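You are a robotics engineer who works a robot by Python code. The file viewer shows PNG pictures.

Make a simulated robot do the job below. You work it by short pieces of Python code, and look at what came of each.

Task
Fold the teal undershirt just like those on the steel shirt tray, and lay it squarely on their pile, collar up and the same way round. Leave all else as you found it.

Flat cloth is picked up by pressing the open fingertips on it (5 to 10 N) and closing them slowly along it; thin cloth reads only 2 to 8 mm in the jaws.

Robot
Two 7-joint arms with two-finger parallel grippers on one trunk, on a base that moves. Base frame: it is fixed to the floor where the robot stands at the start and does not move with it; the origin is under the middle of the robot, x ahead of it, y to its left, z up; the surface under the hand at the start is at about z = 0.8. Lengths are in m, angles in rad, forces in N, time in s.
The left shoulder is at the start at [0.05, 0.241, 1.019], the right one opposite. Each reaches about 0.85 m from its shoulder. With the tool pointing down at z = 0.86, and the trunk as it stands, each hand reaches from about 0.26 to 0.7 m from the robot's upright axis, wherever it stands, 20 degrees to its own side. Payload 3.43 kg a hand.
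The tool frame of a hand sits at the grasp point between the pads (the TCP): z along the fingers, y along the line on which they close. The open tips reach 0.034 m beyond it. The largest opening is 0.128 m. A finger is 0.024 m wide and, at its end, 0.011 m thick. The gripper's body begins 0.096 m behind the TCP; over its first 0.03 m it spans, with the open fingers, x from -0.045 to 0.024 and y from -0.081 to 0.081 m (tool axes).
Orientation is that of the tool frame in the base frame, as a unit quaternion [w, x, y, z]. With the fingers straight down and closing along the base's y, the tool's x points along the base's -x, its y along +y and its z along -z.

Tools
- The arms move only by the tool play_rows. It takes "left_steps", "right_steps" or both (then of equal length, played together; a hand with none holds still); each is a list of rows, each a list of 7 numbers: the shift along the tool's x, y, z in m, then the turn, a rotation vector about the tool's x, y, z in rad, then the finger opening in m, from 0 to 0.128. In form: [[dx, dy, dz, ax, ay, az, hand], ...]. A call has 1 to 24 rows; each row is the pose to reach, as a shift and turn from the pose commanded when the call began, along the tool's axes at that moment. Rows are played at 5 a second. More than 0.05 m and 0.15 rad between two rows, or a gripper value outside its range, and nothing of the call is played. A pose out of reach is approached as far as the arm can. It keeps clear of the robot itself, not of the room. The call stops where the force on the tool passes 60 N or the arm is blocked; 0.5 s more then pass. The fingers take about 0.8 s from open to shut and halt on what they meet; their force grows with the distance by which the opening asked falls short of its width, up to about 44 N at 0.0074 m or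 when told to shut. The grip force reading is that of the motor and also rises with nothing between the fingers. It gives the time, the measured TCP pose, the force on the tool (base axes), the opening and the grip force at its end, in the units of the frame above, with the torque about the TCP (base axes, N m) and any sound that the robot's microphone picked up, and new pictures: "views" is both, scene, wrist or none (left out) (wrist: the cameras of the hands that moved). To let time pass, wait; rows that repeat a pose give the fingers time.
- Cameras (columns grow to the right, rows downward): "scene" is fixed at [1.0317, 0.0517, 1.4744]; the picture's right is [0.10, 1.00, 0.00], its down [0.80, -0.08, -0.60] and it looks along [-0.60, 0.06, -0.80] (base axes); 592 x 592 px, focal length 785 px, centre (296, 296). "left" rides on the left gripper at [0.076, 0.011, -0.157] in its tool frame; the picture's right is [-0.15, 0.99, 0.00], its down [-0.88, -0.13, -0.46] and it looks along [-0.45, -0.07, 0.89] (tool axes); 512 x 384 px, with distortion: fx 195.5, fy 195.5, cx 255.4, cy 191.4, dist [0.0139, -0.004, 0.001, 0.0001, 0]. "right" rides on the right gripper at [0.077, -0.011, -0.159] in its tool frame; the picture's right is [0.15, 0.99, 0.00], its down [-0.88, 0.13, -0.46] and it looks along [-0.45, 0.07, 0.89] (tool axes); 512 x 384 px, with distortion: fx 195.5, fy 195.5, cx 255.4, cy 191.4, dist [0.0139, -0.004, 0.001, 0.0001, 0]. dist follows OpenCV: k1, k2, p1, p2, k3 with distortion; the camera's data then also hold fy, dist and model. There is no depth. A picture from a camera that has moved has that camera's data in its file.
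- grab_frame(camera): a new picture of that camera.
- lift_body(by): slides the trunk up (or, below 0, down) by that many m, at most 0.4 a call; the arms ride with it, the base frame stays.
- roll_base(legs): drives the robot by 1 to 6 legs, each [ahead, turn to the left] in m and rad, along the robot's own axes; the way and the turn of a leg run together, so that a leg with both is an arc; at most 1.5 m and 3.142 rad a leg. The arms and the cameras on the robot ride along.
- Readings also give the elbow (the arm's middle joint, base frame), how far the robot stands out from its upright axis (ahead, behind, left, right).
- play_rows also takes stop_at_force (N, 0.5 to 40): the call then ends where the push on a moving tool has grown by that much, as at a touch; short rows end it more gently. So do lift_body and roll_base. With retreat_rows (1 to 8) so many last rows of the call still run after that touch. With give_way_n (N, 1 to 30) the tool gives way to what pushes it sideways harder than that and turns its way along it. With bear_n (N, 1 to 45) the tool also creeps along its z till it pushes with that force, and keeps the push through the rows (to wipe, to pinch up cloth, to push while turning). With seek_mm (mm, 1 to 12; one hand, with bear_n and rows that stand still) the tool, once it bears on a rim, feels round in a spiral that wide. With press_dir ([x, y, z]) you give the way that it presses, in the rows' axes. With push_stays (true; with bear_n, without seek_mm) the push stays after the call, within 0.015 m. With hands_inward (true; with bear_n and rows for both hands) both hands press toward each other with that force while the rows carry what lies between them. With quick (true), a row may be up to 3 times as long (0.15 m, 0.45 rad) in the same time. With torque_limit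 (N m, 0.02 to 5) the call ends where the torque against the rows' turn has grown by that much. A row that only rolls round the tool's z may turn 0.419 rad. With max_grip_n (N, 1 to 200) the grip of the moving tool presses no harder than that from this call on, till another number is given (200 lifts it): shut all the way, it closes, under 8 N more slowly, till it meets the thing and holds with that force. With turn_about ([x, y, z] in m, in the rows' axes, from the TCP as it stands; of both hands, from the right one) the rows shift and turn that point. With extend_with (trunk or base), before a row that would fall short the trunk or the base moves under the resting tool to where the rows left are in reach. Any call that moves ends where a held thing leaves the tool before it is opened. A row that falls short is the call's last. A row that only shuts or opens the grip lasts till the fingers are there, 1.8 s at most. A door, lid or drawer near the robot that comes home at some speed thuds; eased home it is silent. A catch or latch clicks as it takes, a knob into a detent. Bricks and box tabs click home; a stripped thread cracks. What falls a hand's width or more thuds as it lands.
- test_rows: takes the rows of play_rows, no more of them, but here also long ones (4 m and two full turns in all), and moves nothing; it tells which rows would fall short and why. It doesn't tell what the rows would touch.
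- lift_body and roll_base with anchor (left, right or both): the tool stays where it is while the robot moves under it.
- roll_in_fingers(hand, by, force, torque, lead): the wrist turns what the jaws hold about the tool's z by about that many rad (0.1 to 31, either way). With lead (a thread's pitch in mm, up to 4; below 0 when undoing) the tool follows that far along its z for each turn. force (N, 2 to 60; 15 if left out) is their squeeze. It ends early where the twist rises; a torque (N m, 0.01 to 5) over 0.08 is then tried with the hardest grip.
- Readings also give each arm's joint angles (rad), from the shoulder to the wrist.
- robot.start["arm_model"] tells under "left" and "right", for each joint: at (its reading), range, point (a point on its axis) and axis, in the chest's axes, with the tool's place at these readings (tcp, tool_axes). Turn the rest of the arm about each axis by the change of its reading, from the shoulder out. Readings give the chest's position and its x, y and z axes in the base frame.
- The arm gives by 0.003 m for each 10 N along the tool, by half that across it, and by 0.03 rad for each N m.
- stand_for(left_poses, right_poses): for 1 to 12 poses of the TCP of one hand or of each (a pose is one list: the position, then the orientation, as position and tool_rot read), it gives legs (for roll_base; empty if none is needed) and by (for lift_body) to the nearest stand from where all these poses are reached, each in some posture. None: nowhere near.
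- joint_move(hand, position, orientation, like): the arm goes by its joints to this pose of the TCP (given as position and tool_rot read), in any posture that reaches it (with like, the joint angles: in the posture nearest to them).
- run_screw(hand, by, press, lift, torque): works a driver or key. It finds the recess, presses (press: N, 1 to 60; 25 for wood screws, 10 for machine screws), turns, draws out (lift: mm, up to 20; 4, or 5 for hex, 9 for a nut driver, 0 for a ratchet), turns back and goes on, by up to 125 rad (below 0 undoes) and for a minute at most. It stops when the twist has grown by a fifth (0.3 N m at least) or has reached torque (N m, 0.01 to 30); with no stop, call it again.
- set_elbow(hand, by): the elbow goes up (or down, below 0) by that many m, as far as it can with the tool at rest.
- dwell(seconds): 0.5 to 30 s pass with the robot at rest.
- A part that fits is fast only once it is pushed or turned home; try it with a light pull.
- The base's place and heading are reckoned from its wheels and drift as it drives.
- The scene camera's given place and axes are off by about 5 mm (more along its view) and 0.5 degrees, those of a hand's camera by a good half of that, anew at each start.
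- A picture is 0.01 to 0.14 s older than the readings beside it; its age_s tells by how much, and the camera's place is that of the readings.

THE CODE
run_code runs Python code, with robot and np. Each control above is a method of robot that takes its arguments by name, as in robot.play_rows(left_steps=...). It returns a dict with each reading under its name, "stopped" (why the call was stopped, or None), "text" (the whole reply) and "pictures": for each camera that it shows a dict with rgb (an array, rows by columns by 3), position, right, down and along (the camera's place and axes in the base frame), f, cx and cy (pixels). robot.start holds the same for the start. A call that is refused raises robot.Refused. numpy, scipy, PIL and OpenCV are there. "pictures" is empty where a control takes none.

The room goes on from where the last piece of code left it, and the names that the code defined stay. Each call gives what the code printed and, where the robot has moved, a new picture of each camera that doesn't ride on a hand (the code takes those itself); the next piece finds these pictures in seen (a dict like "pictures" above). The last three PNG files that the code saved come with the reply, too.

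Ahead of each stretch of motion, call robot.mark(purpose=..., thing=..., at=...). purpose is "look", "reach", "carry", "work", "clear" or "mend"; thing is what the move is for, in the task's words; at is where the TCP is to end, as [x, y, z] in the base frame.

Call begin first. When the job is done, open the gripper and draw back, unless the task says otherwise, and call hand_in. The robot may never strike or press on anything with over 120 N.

Request:
begin()

```text
The code runs in /workdir/runs/start0.
t: 0.0
left_position: [0.3803, 0.3055, 0.9707]
left_tool_rot: [0.0, -0.001, 1.0, 0.0]
left_ft_force: [0.0, 0.0, 0.0]
left_moment: [0.0, 0.0, 0.0]
left_grip_width: 0.128
left_finger_force: 0.2
left_joint angles: [-0.393, 2.204, 0.717, 1.908, 2.194, -1.58, 0.688]
left_elbow: [0.1381, 0.483, 1.192]
right_position: [0.4361, -0.062, 0.9381]
right_tool_rot: [0.0, 0.0, 1.0, 0.0]
right_ft_force: [0.0, 0.0, 0.0]
right_moment: [0.0, 0.0, 0.0]
right_grip_width: 0.128
right_finger_force: 0.0
right_joint angles: [1.686, 0.335, -1.222, 1.602, -1.44, 1.953, -1.829]
right_elbow: [0.346, -0.325, 1.06]
trunk travel left (down, up): [-0.19, 0.211]
robot x, y, heading: [0.0023, -0.0031, 0.002]
stands out: [0.48, 0.28, 0.56, 0.39]
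chest position: [0.0, -0.0, 1.0187]
chest axes: [[1.0, 0.0, 0.0], [0.0, 1.0, 0.0], [0.0, 0.0, 1.0]]
at 0 s; pictures: scene
```

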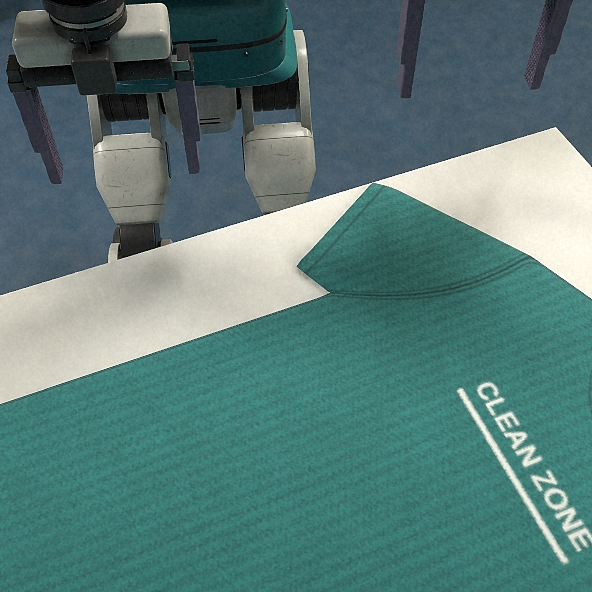

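```python
from PIL import Image
import json
print(robot.start.keys())
for k,v in robot.start.items():
    if k not in ('pictures','text'): print(k, v)
P={}
for c in ['scene','left','right']:
    r=robot.grab_frame(camera=c)
    p=r['pictures'][c]; P[c]=p
    print(c,{k:v for k,v in p.items() if k!='rgb'})
    im=Image.fromarray(p['rgb'])
    im=im.resize((im.width*2,im.height*2),Image.LANCZOS)
    im.save(f'{c}0.png')
```

```text
dict_keys(['stopped', 'text', 't', 'left_position', 'left_tool_rot', 'left_ft_force', 'left_moment', 'left_grip_width', 'left_finger_force', 'left_joint angles', 'left_elbow', 'right_position', 'right_tool_rot', 'right_ft_force', 'right_moment', 'right_grip_width', 'right_finger_force', 'right_joint angles', 'right_elbow', 'trunk travel left (down, up)', 'robot x, y, heading', 'stands out', 'chest position', 'chest axes', 'pictures', 'arm_model'])
stopped None
t 0.0
left_position [0.3803, 0.3055, 0.9707]
left_tool_rot [0.0, -0.001, 1.0, 0.0]
left_ft_force [0.0, 0.0, 0.0]
left_moment [0.0, 0.0, 0.0]
left_grip_width 0.128
left_finger_force 0.2
left_joint angles [-0.393, 2.204, 0.717, 1.908, 2.194, -1.58, 0.688]
left_elbow [0.1381, 0.483, 1.192]
right_position [0.4361, -0.062, 0.9381]
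right_tool_rot [0.0, 0.0, 1.0, 0.0]
right_ft_force [0.0, 0.0, 0.0]
right_moment [0.0, 0.0, 0.0]
right_grip_width 0.128
right_finger_force 0.0
right_joint angles [1.686, 0.335, -1.222, 1.602, -1.44, 1.953, -1.829]
right_elbow [0.346, -0.325, 1.06]
trunk travel left (down, up) [-0.19, 0.211]
robot x, y, heading [0.0023, -0.0031, 0.002]
stands out [0.48, 0.28, 0.56, 0.39]
chest position [0.0, -0.0, 1.0187]
chest axes [[1.0, 0.0, 0.0], [0.0, 1.0, 0.0], [0.0, 0.0, 1.0]]
arm_model {'left': {'at': [-0.3927, 2.20487, 0.71785, 1.90817, 2.19353, -1.58022, 0.68818], 'range': [[-1.15192, 2.96706], [-0.40143, 2.56563], [-2.56563, 2.56563], [0.03491, 2.51327], [-2.86234, 2.86234], [-2.00713, 2.00713], [-3.00197, 3.00197]], 'point': [[0.05, 0.1767, 0.0], [0.05, 0.2411, 0.0], [0.0711, 0.3161, 0.0509], [0.1383, 0.4831, 0.1737], [0.2227, 0.4348, 0.1862], [0.3804, 0.3054, 0.188], [0.3804, 0.3054, 0.133]], 'axis': [[0.0, -1.0, 0.0], [0.9238, 0.0, -0.3828], [-0.2267, -0.8056, -0.5473], [0.3754, 0.4462, -0.8124], [-0.773, 0.6344, -0.0088], [-0.6344, -0.773, 0.0002], [0.0006, -0.0002, 1.0]], 'slides': [False, False, False, False, False, False, False], 'tcp': [0.3803, 0.3055, -0.048], 'tool_axes': [[-1.0, -0.0009, 0.0006], [-0.0009, 1.0, 0.0002], [-0.0006, 0.0002, -1.0]]}, 'right': {'at': [1.68669, 0.33441, -1.22138, 1.60274, -1.44007, 1.9525, -1.82858], 'range': [[-1.15192, 2.96706], [-0.40143, 2.56563], [-2.56563, 2.56563], [0.03491, 2.51327], [-2.86234, 2.86234], [-2.00713, 2.00713], [-3.00197, 3.00197]], 'point': [[0.05, -0.1768, 0.0], [0.05, -0.2412, 0.0], [0.1373, -0.2717, 0.0102], [0.3462, -0.3251, 0.0414], [0.3878, -0.2449, 0.0795], [0.4361, -0.0618, 0.1554], [0.4361, -0.0619, 0.1004]], 'axis': [[0.0, -1.0, 0.0], [0.1156, 0.0, -0.9933], [0.9383, -0.3281, 0.1092], [-0.2201, -0.3234, 0.9203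], [0.2366, 0.8976, 0.372], [-0.967, 0.2549, 0.0], [-0.0001, -0.0006, -1.0]], 'slides': [False, False, False, False, False, False, False], 'tcp': [0.4361, -0.062, -0.0806], 'tool_axes': [[-1.0, -0.0001, 0.0001], [-0.0001, 1.0, -0.0006], [-0.0001, -0.0006, -1.0]]}}
scene {'position': array([1.0317, 0.0517, 1.4744]), 'right': array([0.0991, 0.9951, 0.    ]), 'down': array([ 0.7969, -0.0794, -0.5988]), 'along': array([-0.5959,  0.0594, -0.8009]), 'f': 785.0, 'cx': 296.0, 'cy': 296.0, 'age_s': 0.044}
left {'position': array([0.3028, 0.3161, 1.1273]), 'right': array([ 1.445e-01,  9.895e-01, -6.000e-04]), 'down': array([ 0.8813, -0.1284,  0.4547]), 'along': array([ 0.4499, -0.0662, -0.8906]), 'f': 195.5, 'cx': 255.4, 'cy': 191.4, 'fy': 195.5, 'dist': array([ 0.0139, -0.004 ,  0.001 ,  0.0001,  0.    ]), 'model': 'radial', 'age_s': 0.033}
right {'position': array([ 0.3597, -0.0742,  1.0974]), 'right': array([-1.473e-01,  9.891e-01, -7.000e-04]), 'down': array([0.8808, 0.1315, 0.4549]), 'along': array([ 0.45  ,  0.0664, -0.8905]), 'f': 195.5, 'cx': 255.4, 'cy': 191.4, 'fy': 195.5, 'dist': array([ 0.0139, -0.004 ,  0.001 ,  0.0001,  0.    ]), 'model': 'radial', 'age_s': 0.026}
at 0 s; pictures: scene0.png, left0.png, right0.png
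```

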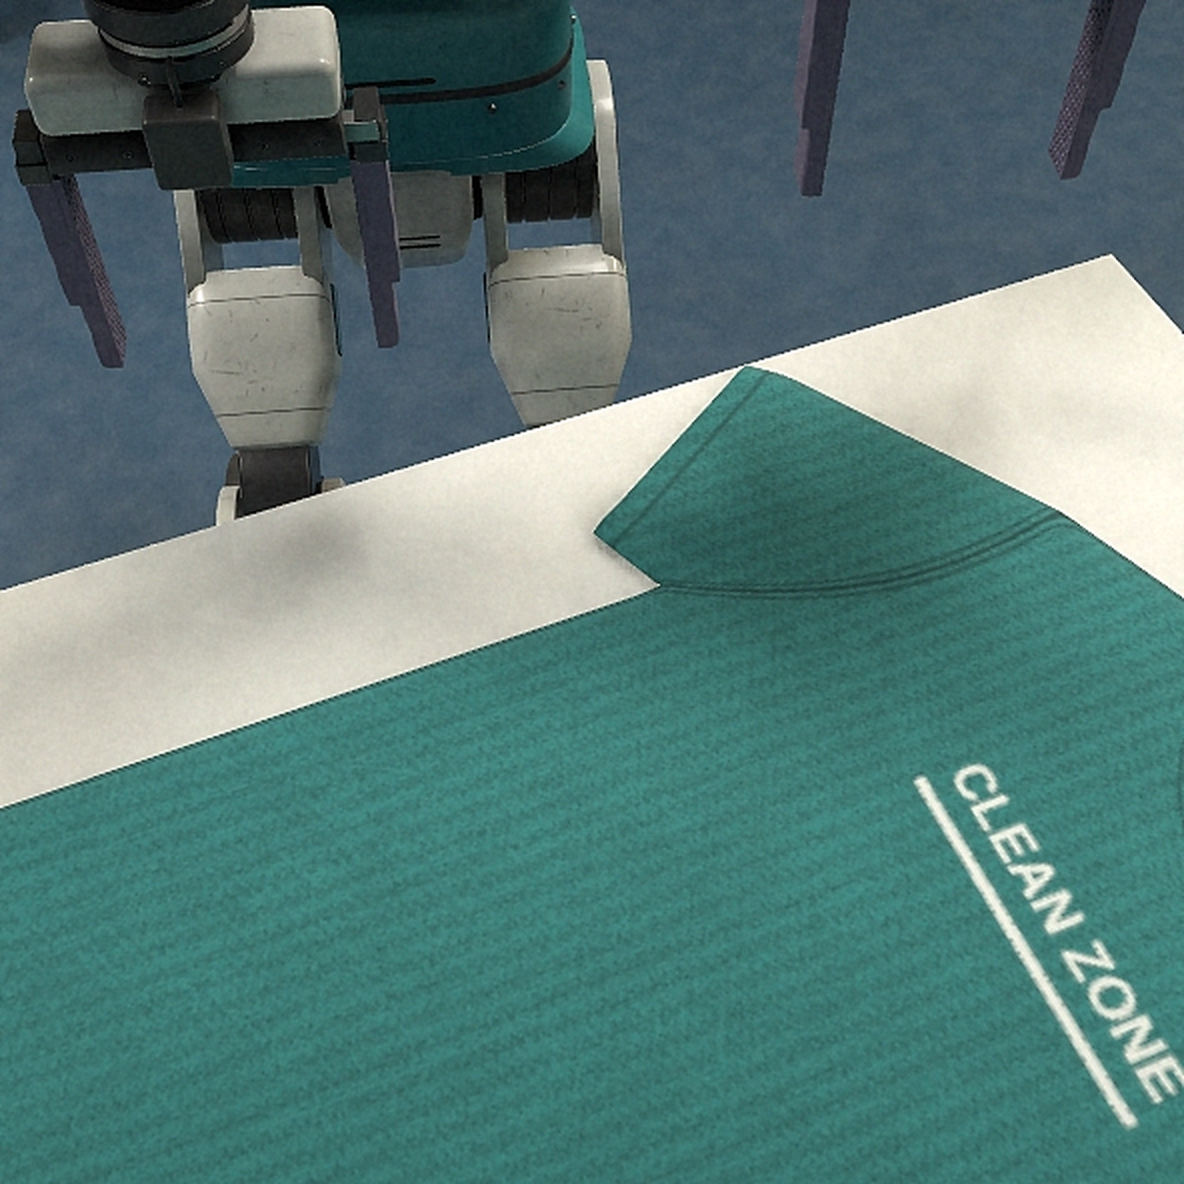

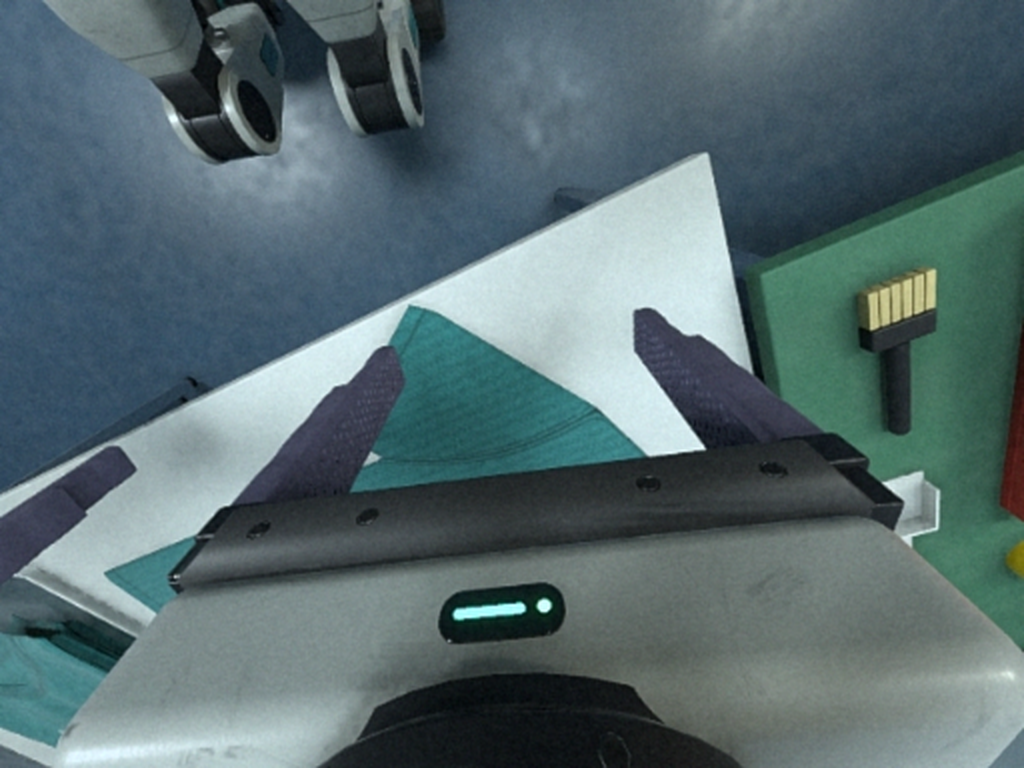

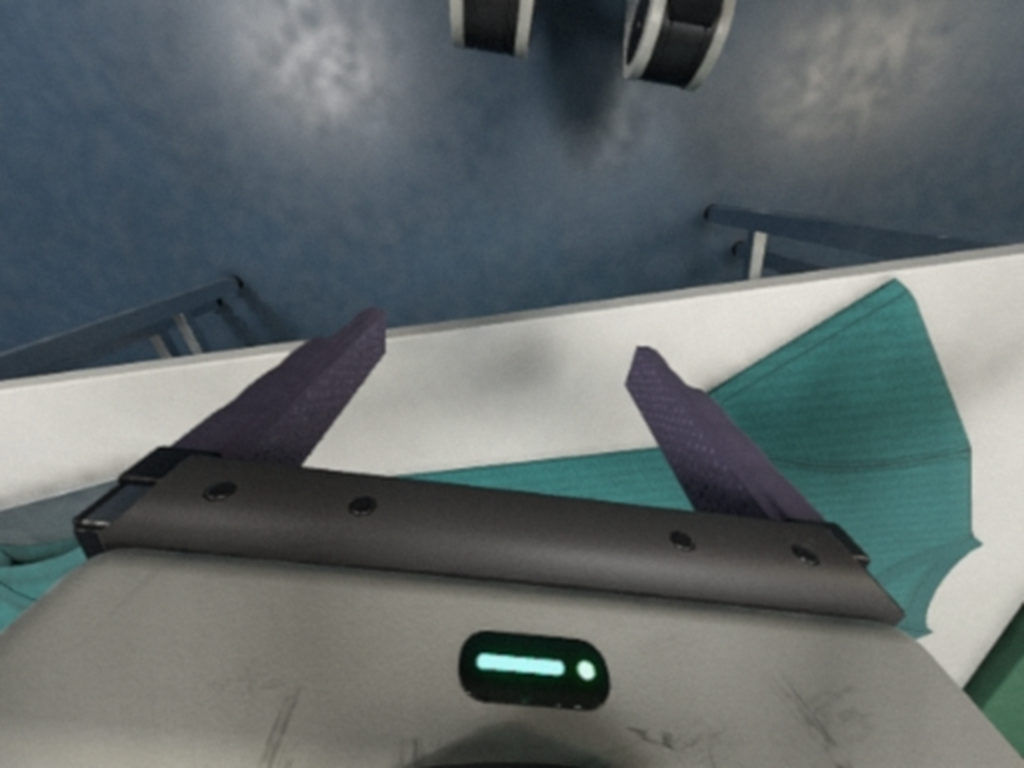

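```python
import cv2
from scipy.spatial.transform import Rotation as Rot
def Kd(p):
    K=np.array([[p['f'],0,p['cx']],[0,p.get('fy',p['f']),p['cy']],[0,0,1.]])
    d=np.array(p.get('dist',np.zeros(5)),float)
    return K,d
def Rc(p): return np.array([p['right'],p['down'],p['along']],float)
def ray(p,uv):
    K,d=Kd(p)
    n=cv2.undistortPoints(np.array(uv,float).reshape(-1,1,2),K,d).reshape(-1,2)
    return np.c_[n,np.ones(len(n))]@Rc(p)
def hit(p,uv,z=0.8):
    r=ray(p,uv); o=np.array(p['position'])
    return o+r*((z-o[2])/r[:,2])[:,None]
def proj(p,X):
    X=np.array(X,float).reshape(-1,3)
    c=(X-p['position'])@Rc(p).T
    K,d=Kd(p)
    x=c[:,0]/c[:,2]; y=c[:,1]/c[:,2]; r2=x*x+y*y
    k=1+d[0]*r2+d[1]*r2*r2+d[4]*r2**3
    xd=x*k+2*d[2]*x*y+d[3]*(r2+2*x*x); yd=y*k+d[2]*(r2+2*y*y)+2*d[3]*x*y
    uv=np.c_[K[0,0]*xd+K[0,2],K[1,1]*yd+K[1,2]]
    uv[(c[:,2]<=0.01)|(r2>4)]=-1000
    return uv
def ortho(p,xr=(0.2,1.3),yr=(-1.0,0.7),z=0.8,s=600,grid=0.1):
    # picture up = +x, left = +y
    H=int((xr[1]-xr[0])*s); W=int((yr[1]-yr[0])*s)
    xs=xr[1]-(np.arange(H)+.5)/s; ys=yr[1]-(np.arange(W)+.5)/s
    X,Y=np.meshgrid(xs,ys,indexing='ij')
    uv=proj(p,np.c_[X.ravel(),Y.ravel(),np.full(X.size,z)]).astype(np.float32)
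    im=cv2.remap(p['rgb'],uv[:,0].reshape(H,W),uv[:,1].reshape(H,W),cv2.INTER_CUBIC)
    if grid:
        for x in np.arange(np.ceil(xr[0]/grid)*grid,xr[1],grid):
            r=int((xr[1]-x)*s); cv2.line(im,(0,r),(8,r),(255,255,0),1); cv2.putText(im,f'{x:.2f}',(10,r+4),0,0.4,(255,255,0),1)
            for y in np.arange(np.ceil(yr[0]/grid)*grid,yr[1],grid):
                cv2.drawMarker(im,(int((yr[1]-y)*s),r),(255,60,60),cv2.MARKER_CROSS,5)
        for y in np.arange(np.ceil(yr[0]/grid)*grid,yr[1],grid):
            c=int((yr[1]-y)*s); cv2.putText(im,f'{y:.2f}',(c-15,12),0,0.4,(255,255,0),1)
    return im
def save(im,n,k=1):
    im=Image.fromarray(im)
    if k!=1: im=im.resize((int(im.width*k),int(im.height*k)),Image.LANCZOS)
    im.save(n)
for c in P: save(ortho(P[c]),f'o_{c}.png')
print(hit(P['scene'],[[0,294],[556,127],[591,166],[0,404],[330,292],[297,267],[374,183],[531,256],[591,299]]).round(3))
```

```text
[[ 0.496 -0.215  0.8  ]
 [ 0.294  0.459  0.8  ]
 [ 0.368  0.481  0.8  ]
 [ 0.632 -0.198  0.8  ]
 [ 0.528  0.139  0.8  ]
 [ 0.49   0.107  0.8  ]
 [ 0.37   0.212  0.8  ]
 [ 0.5    0.368  0.8  ]
 [ 0.565  0.415  0.8  ]]
at 0 s; pictures: o_scene.png, o_left.png, o_right.png
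```

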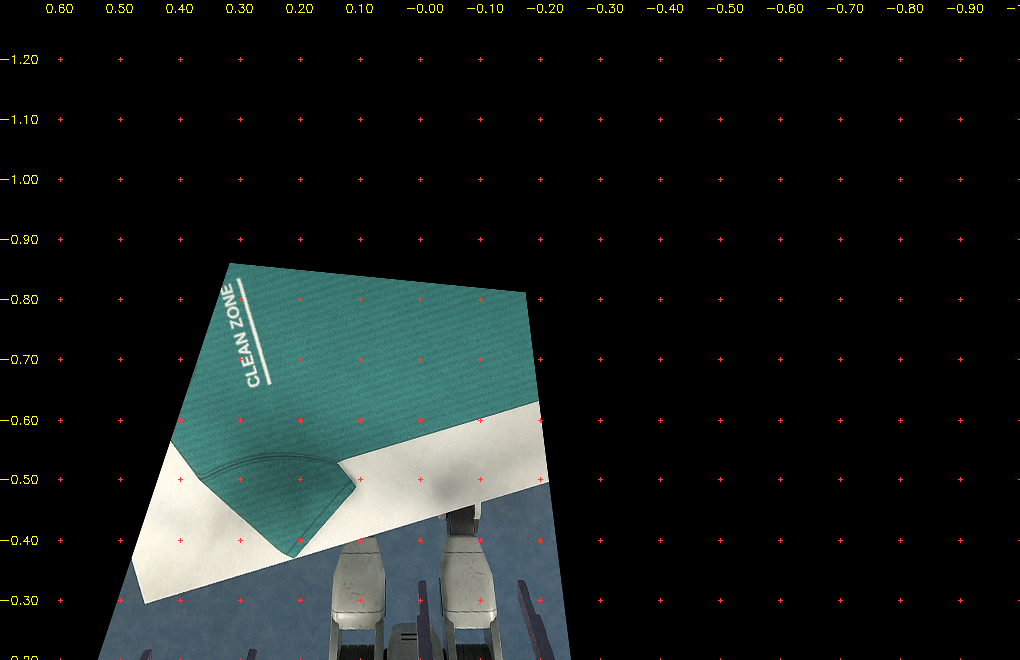

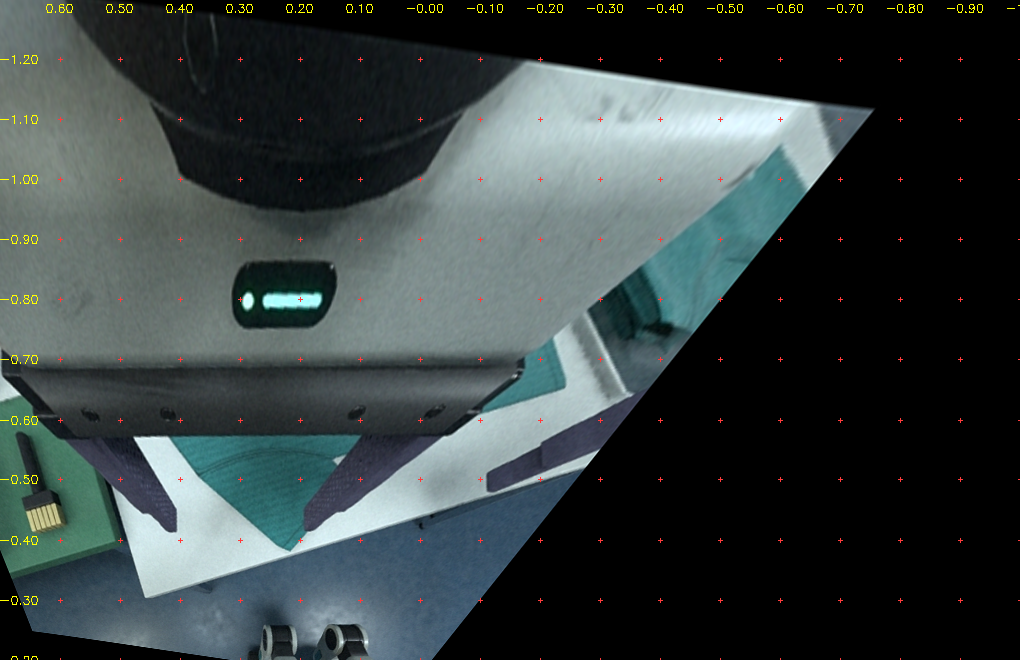

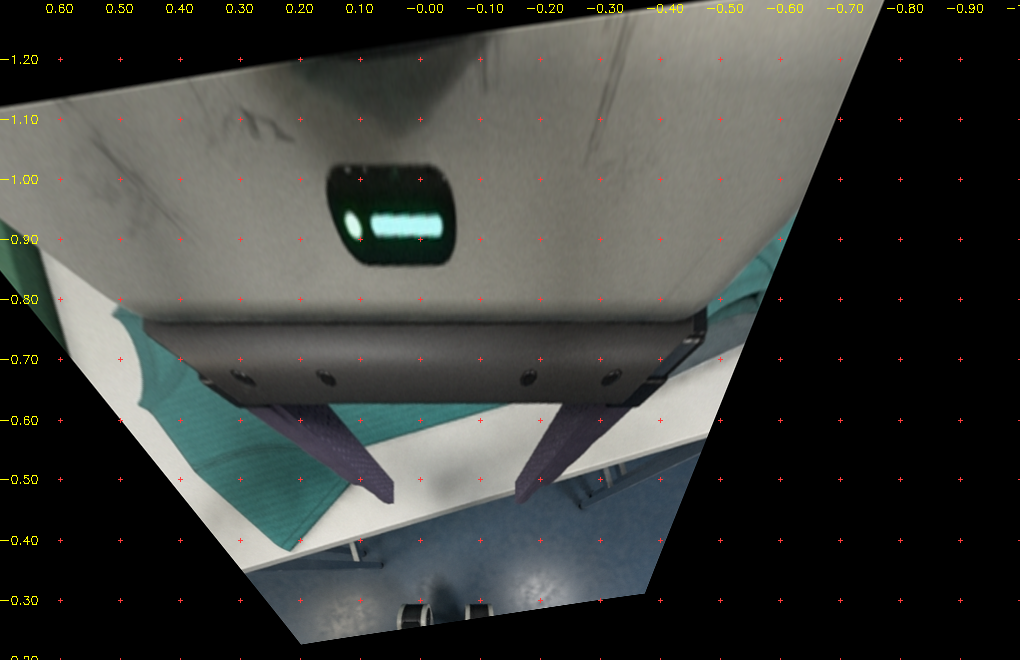

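```python
from scipy.spatial.transform import Slerp
def q2R(q): return Rot.from_quat([q[1],q[2],q[3],q[0]])
def R2q(R): 
    q=R.as_quat(); return [q[3],q[0],q[1],q[2]]
DOWN=Rot.from_quat([0,1,0,0])
def ori(yaw=0,tilt=0,roll=0):
    # yaw about world z (deg); tilt: fingers lean forward (along yawed x); roll: fingers lean to yawed +y
    return Rot.from_euler('z',yaw,degrees=True)*Rot.from_euler('x',roll,degrees=True)*Rot.from_euler('y',-tilt,degrees=True)*DOWN
S=dict(robot.start)
CMD={h:(np.array(S[h+'_position']),q2R(S[h+'_tool_rot'])) for h in ('left','right')}
GR={'left':0.128,'right':0.128}
def upd(r,sync=True):
    global S
    S=r
    if sync:
        for h in ('left','right'): CMD[h]=(np.array(r[h+'_position']),q2R(r[h+'_tool_rot']))
def torows(h,poses):
    p0,R0=CMD[h]
    return [list(R0.inv().apply(np.array(p)-p0))+list((R0.inv()*R).as_rotvec())+[float(g)] for p,R,g in poses]
def line(h,p1,R1,g=None,n=None,ease=True,start=None):
    p0,R0=start if start else CMD[h]
    g=GR[h] if g is None else g
    p1=np.array(p1,float)
    if n is None: n=nrows(h,p1,R1)
    t=np.arange(1,n+1)/n
    if ease: t=0.5*t+0.5*(0.5-0.5*np.cos(np.pi*t))
    rv=(R0.inv()*R1).as_rotvec()
    return [(p0+(p1-p0)*a,R0*Rot.from_rotvec(rv*a),g) for a in t]
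def nrows(h,p1,R1):
    p0,R0=CMD[h]
    return max(1,int(np.ceil(1.3*max(np.linalg.norm(np.array(p1)-p0)/0.048,(R0.inv()*R1).magnitude()/0.145))))
def show(r):
    for k in ('stopped','t','left_position','left_tool_rot','left_ft_force','left_grip_width','left_finger_force','right_position','right_tool_rot','right_ft_force','right_grip_width','right_finger_force','robot x, y, heading','chest position','stands out'):
        if k in r: print(k,r[k])
print(ori(0,25).apply([0,0,1]), ori(0,0,20).apply([0,0,1]))
L=line('left',[0.47,0.22,1.17],ori(10,25),n=10); Rr=line('right',[0.56,-0.36,1.15],ori(0,25),n=12)
L=line('left',[0.47,0.22,1.17],ori(10,25),n=12)
print(robot.test_rows(left_steps=torows('left',L),right_steps=torows('right',Rr))['text'])
```

```text
[ 0.42261826  0.         -0.90630779] [ 0.          0.34202014 -0.93969262]
every row is in reach
at 0 s; pictures: scene
```

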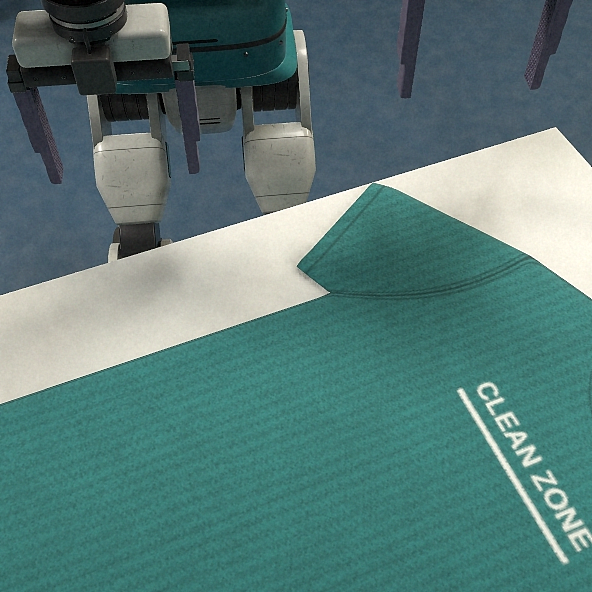

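```python
pL,RL=[0.53,0.22,1.20],ori(8,36); pR,RR=[0.60,-0.39,1.17],ori(-5,36)
L=line('left',pL,RL,n=12); Rr=line('right',pR,RR,n=12)
t=robot.test_rows(left_steps=torows('left',L),right_steps=torows('right',Rr))['text']; print(t)
if 'every row' in t:
    robot.mark(purpose='look',thing='folded shirts on the steel shirt tray and the teal undershirt',at=pR)
    r=robot.play_rows(left_steps=torows('left',L),right_steps=torows('right',Rr),views='both'); upd(r); show(r)
    P1={c:robot.grab_frame(camera=c)['pictures'][c] for c in ('left','right')}
    for c in P1: save(P1[c]['rgb'],f'{c}1.png',2.5)
```

```text
left hand would fall short: row 12 (row 12: joint 2 at its end (1 is at the shoulder); short by 0.008 m and 0.017 rad; another posture of the arm reaches the last pose; with extend_with the robot looks for a place from which the rows are in reach)
at 0 s; pictures: scene
```

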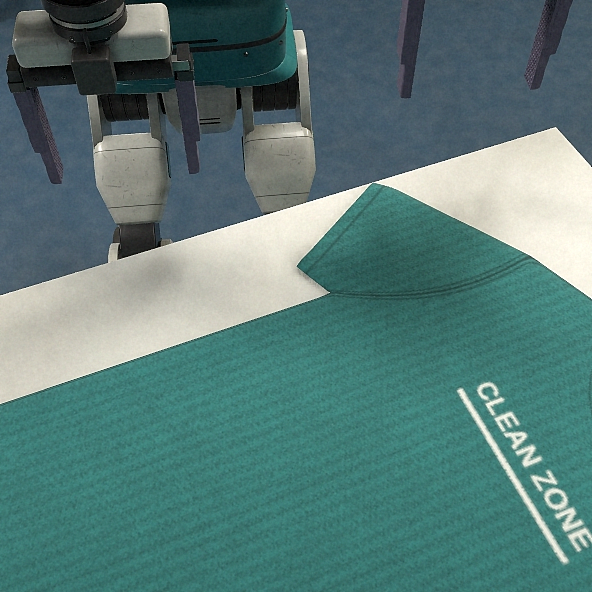

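```python
pL,RL=[0.53,0.25,1.16],ori(5,34)
L=line('left',pL,RL,n=12); Rr=line('right',pR,RR,n=12)
t=robot.test_rows(left_steps=torows('left',L),right_steps=torows('right',Rr))['text']; print(t)
if 'every row' in t:
    robot.mark(purpose='look',thing='folded shirts on the steel shirt tray and the teal undershirt',at=pR)
    r=robot.play_rows(left_steps=torows('left',L),right_steps=torows('right',Rr),views='both'); upd(r); show(r)
    P1={c:robot.grab_frame(camera=c)['pictures'][c] for c in ('left','right')}
    for c in P1: save(P1[c]['rgb'],f'{c}1.png',2.5)
```

```text
every row is in reach
stopped None
t 2.9
left_position [0.53, 0.2499, 1.1599]
left_tool_rot [0.29, -0.041, 0.956, 0.011]
left_ft_force [-2.0, 0.5, -0.8]
left_grip_width 0.128
left_finger_force 0.0
right_position [0.6, -0.39, 1.1705]
right_tool_rot [0.306, 0.041, 0.951, -0.013]
right_ft_force [-1.0, 0.7, -0.6]
right_grip_width 0.128
right_finger_force 0.0
robot x, y, heading [0.0023, -0.0031, 0.002]
chest position [0.0, 0.0001, 1.0183]
stands out [0.64, 0.28, 0.48, 0.5]
at 3 s; pictures: scene, left1.png, right1.png
```

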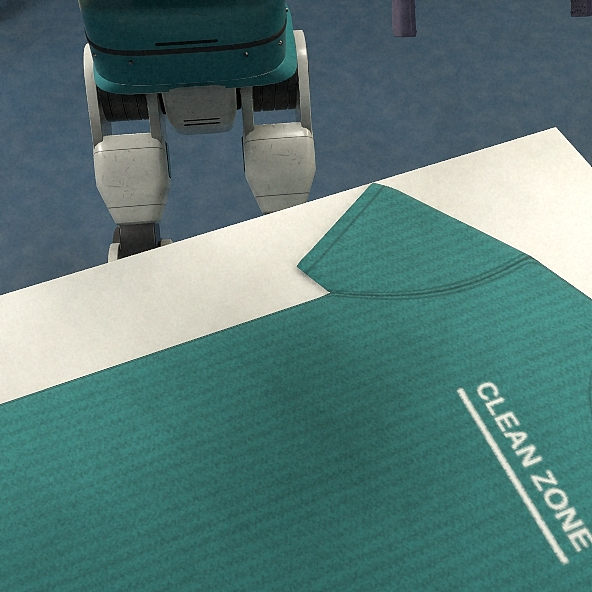

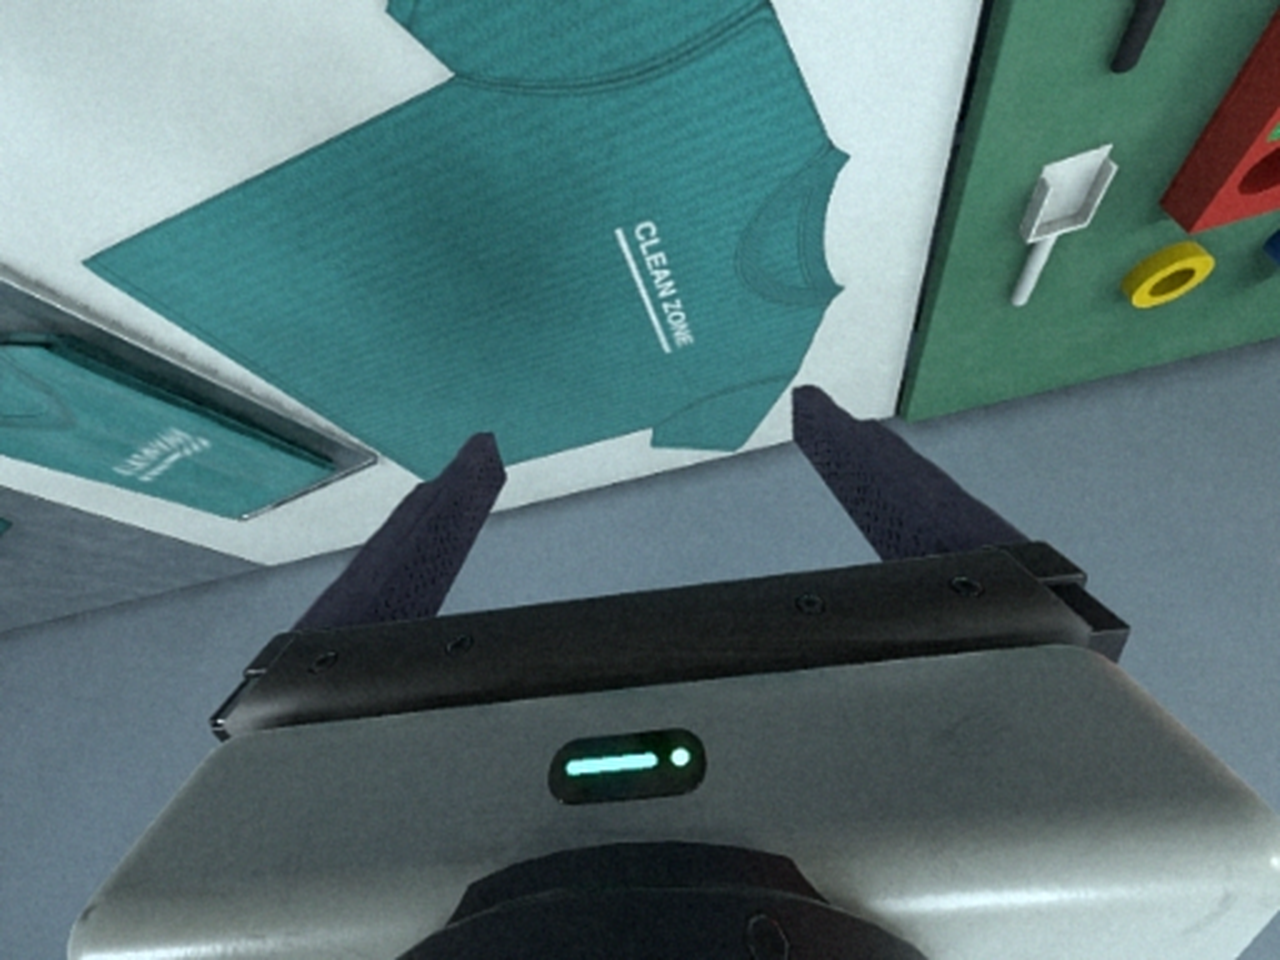

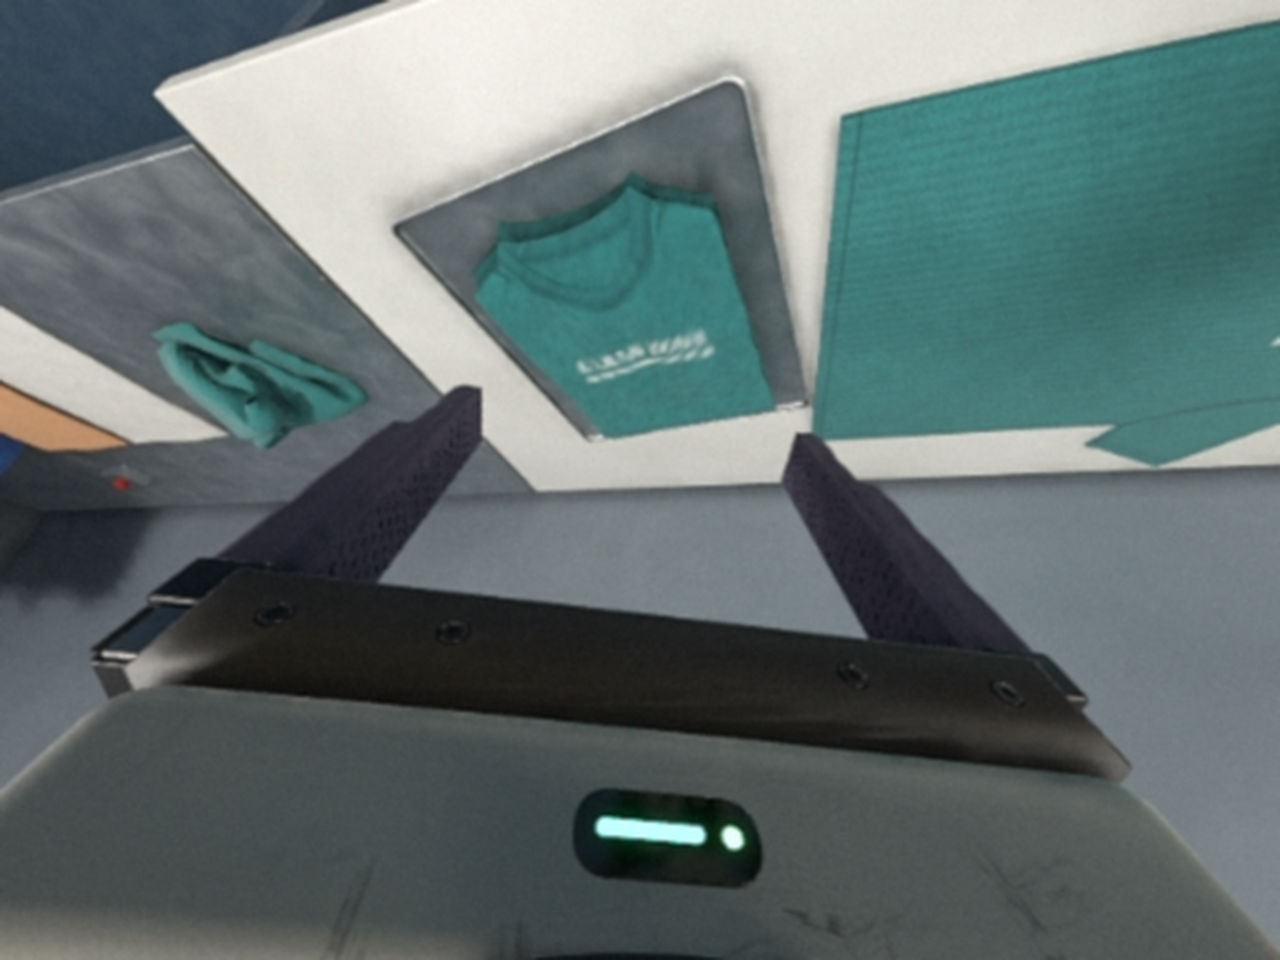

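```python
def grab(c,n=6):
    ps=[robot.grab_frame(camera=c)['pictures'][c] for _ in range(n)]
    p=dict(ps[-1]); p['rgb']=np.mean([q['rgb'].astype(float) for q in ps],0).round().astype(np.uint8)
    return p
P1={c:grab(c) for c in ('left','right','scene')}
TH=np.radians(16.7)
U=np.array([np.cos(TH),np.sin(TH),0]); V=np.array([-np.sin(TH),np.cos(TH),0]); Z=np.array([0,0,1.])
def W(u,v,z): return u*U+v*V+z*Z
def T(X): 
    X=np.array(X,float); return np.stack([X@U,X@V,X@Z],-1)
def orthoT(p,ur=(0.35,1.3),vr=(-1.0,0.45),z=0.8,s=800,grid=0.1,gain=1):
    H=int((ur[1]-ur[0])*s); Wd=int((vr[1]-vr[0])*s)
    xs=ur[1]-(np.arange(H)+.5)/s; ys=vr[1]-(np.arange(Wd)+.5)/s
    X,Y=np.meshgrid(xs,ys,indexing='ij')
    uv=proj(p,X.reshape(-1,1)*U+Y.reshape(-1,1)*V+z*Z).astype(np.float32)
    im=cv2.remap(p['rgb'],uv[:,0].reshape(H,Wd),uv[:,1].reshape(H,Wd),cv2.INTER_CUBIC)
    if gain!=1: im=np.clip(im.astype(float)*gain,0,255).astype(np.uint8)
    if grid:
        for x in np.arange(np.ceil(ur[0]/grid)*grid,ur[1],grid):
            r=int((ur[1]-x)*s); cv2.putText(im,f'{x:.2f}',(2,r+4),0,0.4,(255,0,255),1)
            for y in np.arange(np.ceil(vr[0]/grid)*grid,vr[1],grid):
                cv2.drawMarker(im,(int((vr[1]-y)*s),r),(255,60,60),cv2.MARKER_CROSS,5)
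        for y in np.arange(np.ceil(vr[0]/grid)*grid,vr[1],grid):
            c=int((vr[1]-y)*s); cv2.putText(im,f'{y:.2f}',(c-15,12),0,0.4,(255,0,255),1)
    return im
save(orthoT(P1['left']),'a.png'); save(orthoT(P1['right']),'b.png')
c=P1['right']['rgb'][20:190,145:335]
save(np.clip(c.astype(float)*1.4,0,255).astype(np.uint8),'c.png',6)
```

```text
at 3 s; pictures: a.png, b.png, c.png
```

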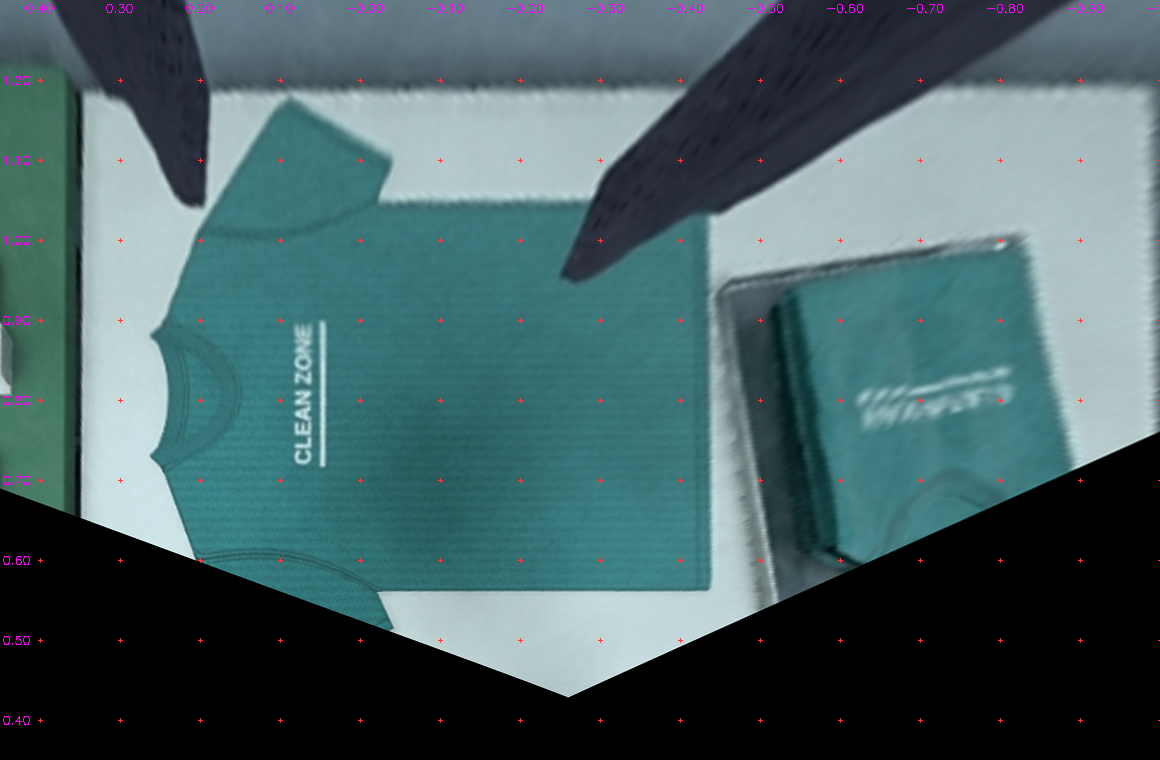

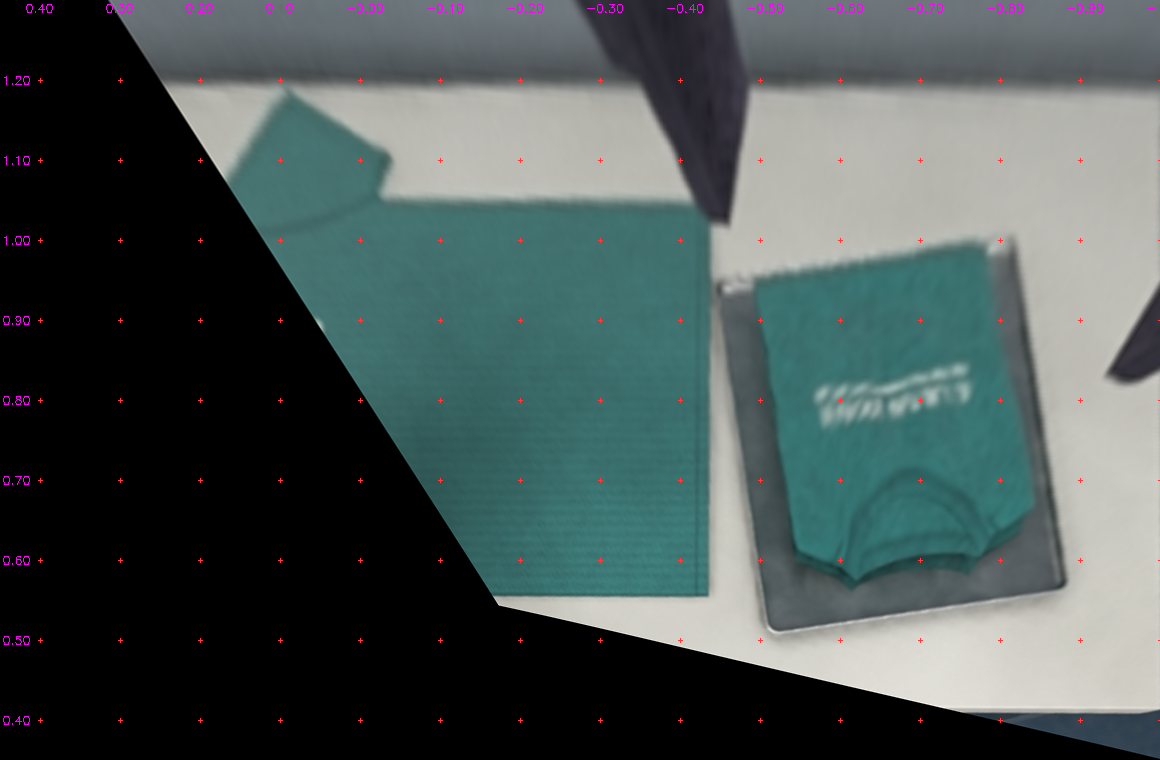

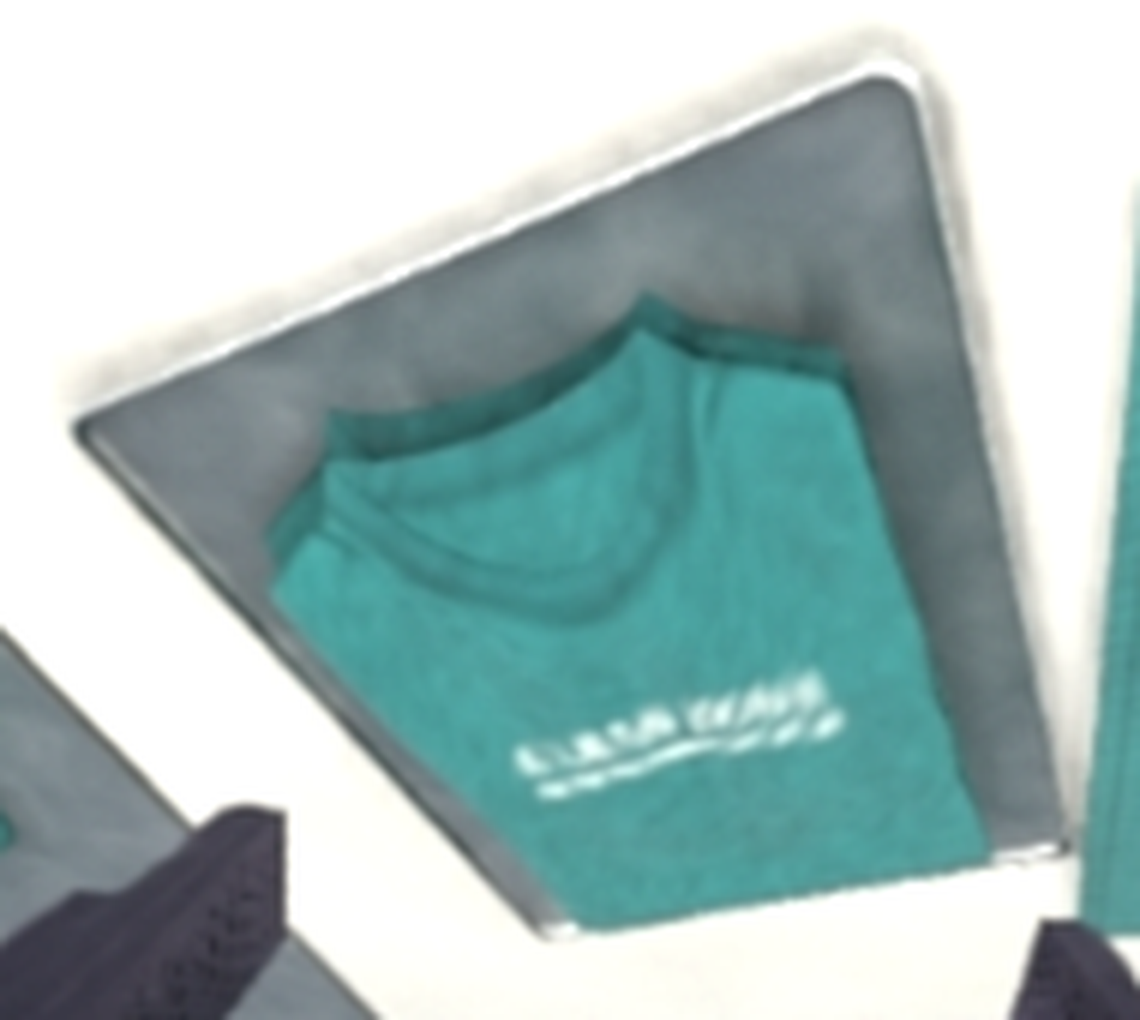

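```python
def tri(obs):
    A=np.zeros((3,3)); b=np.zeros(3); rs=[]
    for p,uv in obs:
        d=ray(p,[uv])[0]; d/=np.linalg.norm(d); M=np.eye(3)-np.outer(d,d); A+=M; b+=M@p['position']; rs.append((M,p['position']))
    X=np.linalg.solve(A,b)
    return X,max(np.linalg.norm(M@(X-o)) for M,o in rs)
def px(x,y,k): return ((x+.5)/k-.5,(y+.5)/k-.5)
print('feet',T(hit(P['right'],[px(238,282,2),px(221,302,2),px(708,213,2),px(737,248,2)],0)).round(3))
print('feet L',T(hit(P['left'],[px(190,381,2),px(558,195,2)],0)).round(3))
for n,o in {
 'armpit':[(P['scene'],px(661,585,2)),(P1['left'],px(455,74,2.5))],
 'sleeve tip':[(P['scene'],px(746,366,2)),(P['left'],px(411,305,2)),(P['right'],px(895,279,2))],
 'hem near':[(P1['left'],px(83,263,2.5)),(P1['right'],px(841,116,2.5))],
 'far sleeve':[(P1['left'],px(733,451,2.5)),(P1['right'],px(1156,465,2.5))],
 'line end':[(P['scene'],px(1135,1126,2)),(P1['left'],px(668,351,2.5))],
 'pile text l':[(P1['left'],px(140,479,2.5)),(P1['right'],px(586,381,2.5))],
 'pile text r':[(P1['left'],px(207,443,2.5)),(P1['right'],px(713,350,2.5))],
 'pile corner':[(P1['left'],px(48,346,2.5)),(P1['right'],px(714,210,2.5))],
 'tray corner':[(P1['left'],px(377,460,2.5)),(P1['right'],px(807,404,2.5))],
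 }.items():
    X,e=tri(o); print(n,T(X).round(3),round(e,4))
im=np.hstack([cv2.resize(P['left']['rgb'][0:130,0:260],None,fx=3,fy=3,interpolation=cv2.INTER_CUBIC),cv2.resize(P['right']['rgb'][0:130,200:400],None,fx=3,fy=3,interpolation=cv2.INTER_CUBIC)])
save(np.clip(im*1.5,0,255).astype(np.uint8),'a.png')
save(np.clip(P1['scene']['rgb'][0:300,50:350]*1.5,0,255).astype(np.uint8),'b.png',3)
save(np.clip(P1['left']['rgb'][100:230,0:170]*1.5,0,255).astype(np.uint8),'c.png',7)
```

```text
feet [[ 0.457 -0.96   0.   ]
 [ 0.504 -1.033  0.   ]
 [ 0.464  0.315  0.   ]
 [ 0.562  0.398  0.   ]]
feet L [[ 0.459 -0.958  0.   ]
 [ 0.456  0.313  0.   ]]
armpit [ 0.555 -0.02   0.811] 0.003
sleeve tip [0.425 0.096 0.805] 0.0059
hem near [ 0.56  -0.436  0.797] 0.0037
far sleeve [1.177 0.086 0.801] 0.0014
line end [0.89  0.048 0.806] 0.0001
pile text l [ 0.804 -0.743  0.832] 0.0004
pile text r [ 0.773 -0.565  0.835] 0.0037
pile corner [ 0.6   -0.543  0.827] 0.0033
tray corner [ 0.937 -0.448  0.805] 0.001
at 3 s; pictures: a.png, b.png, c.png
```

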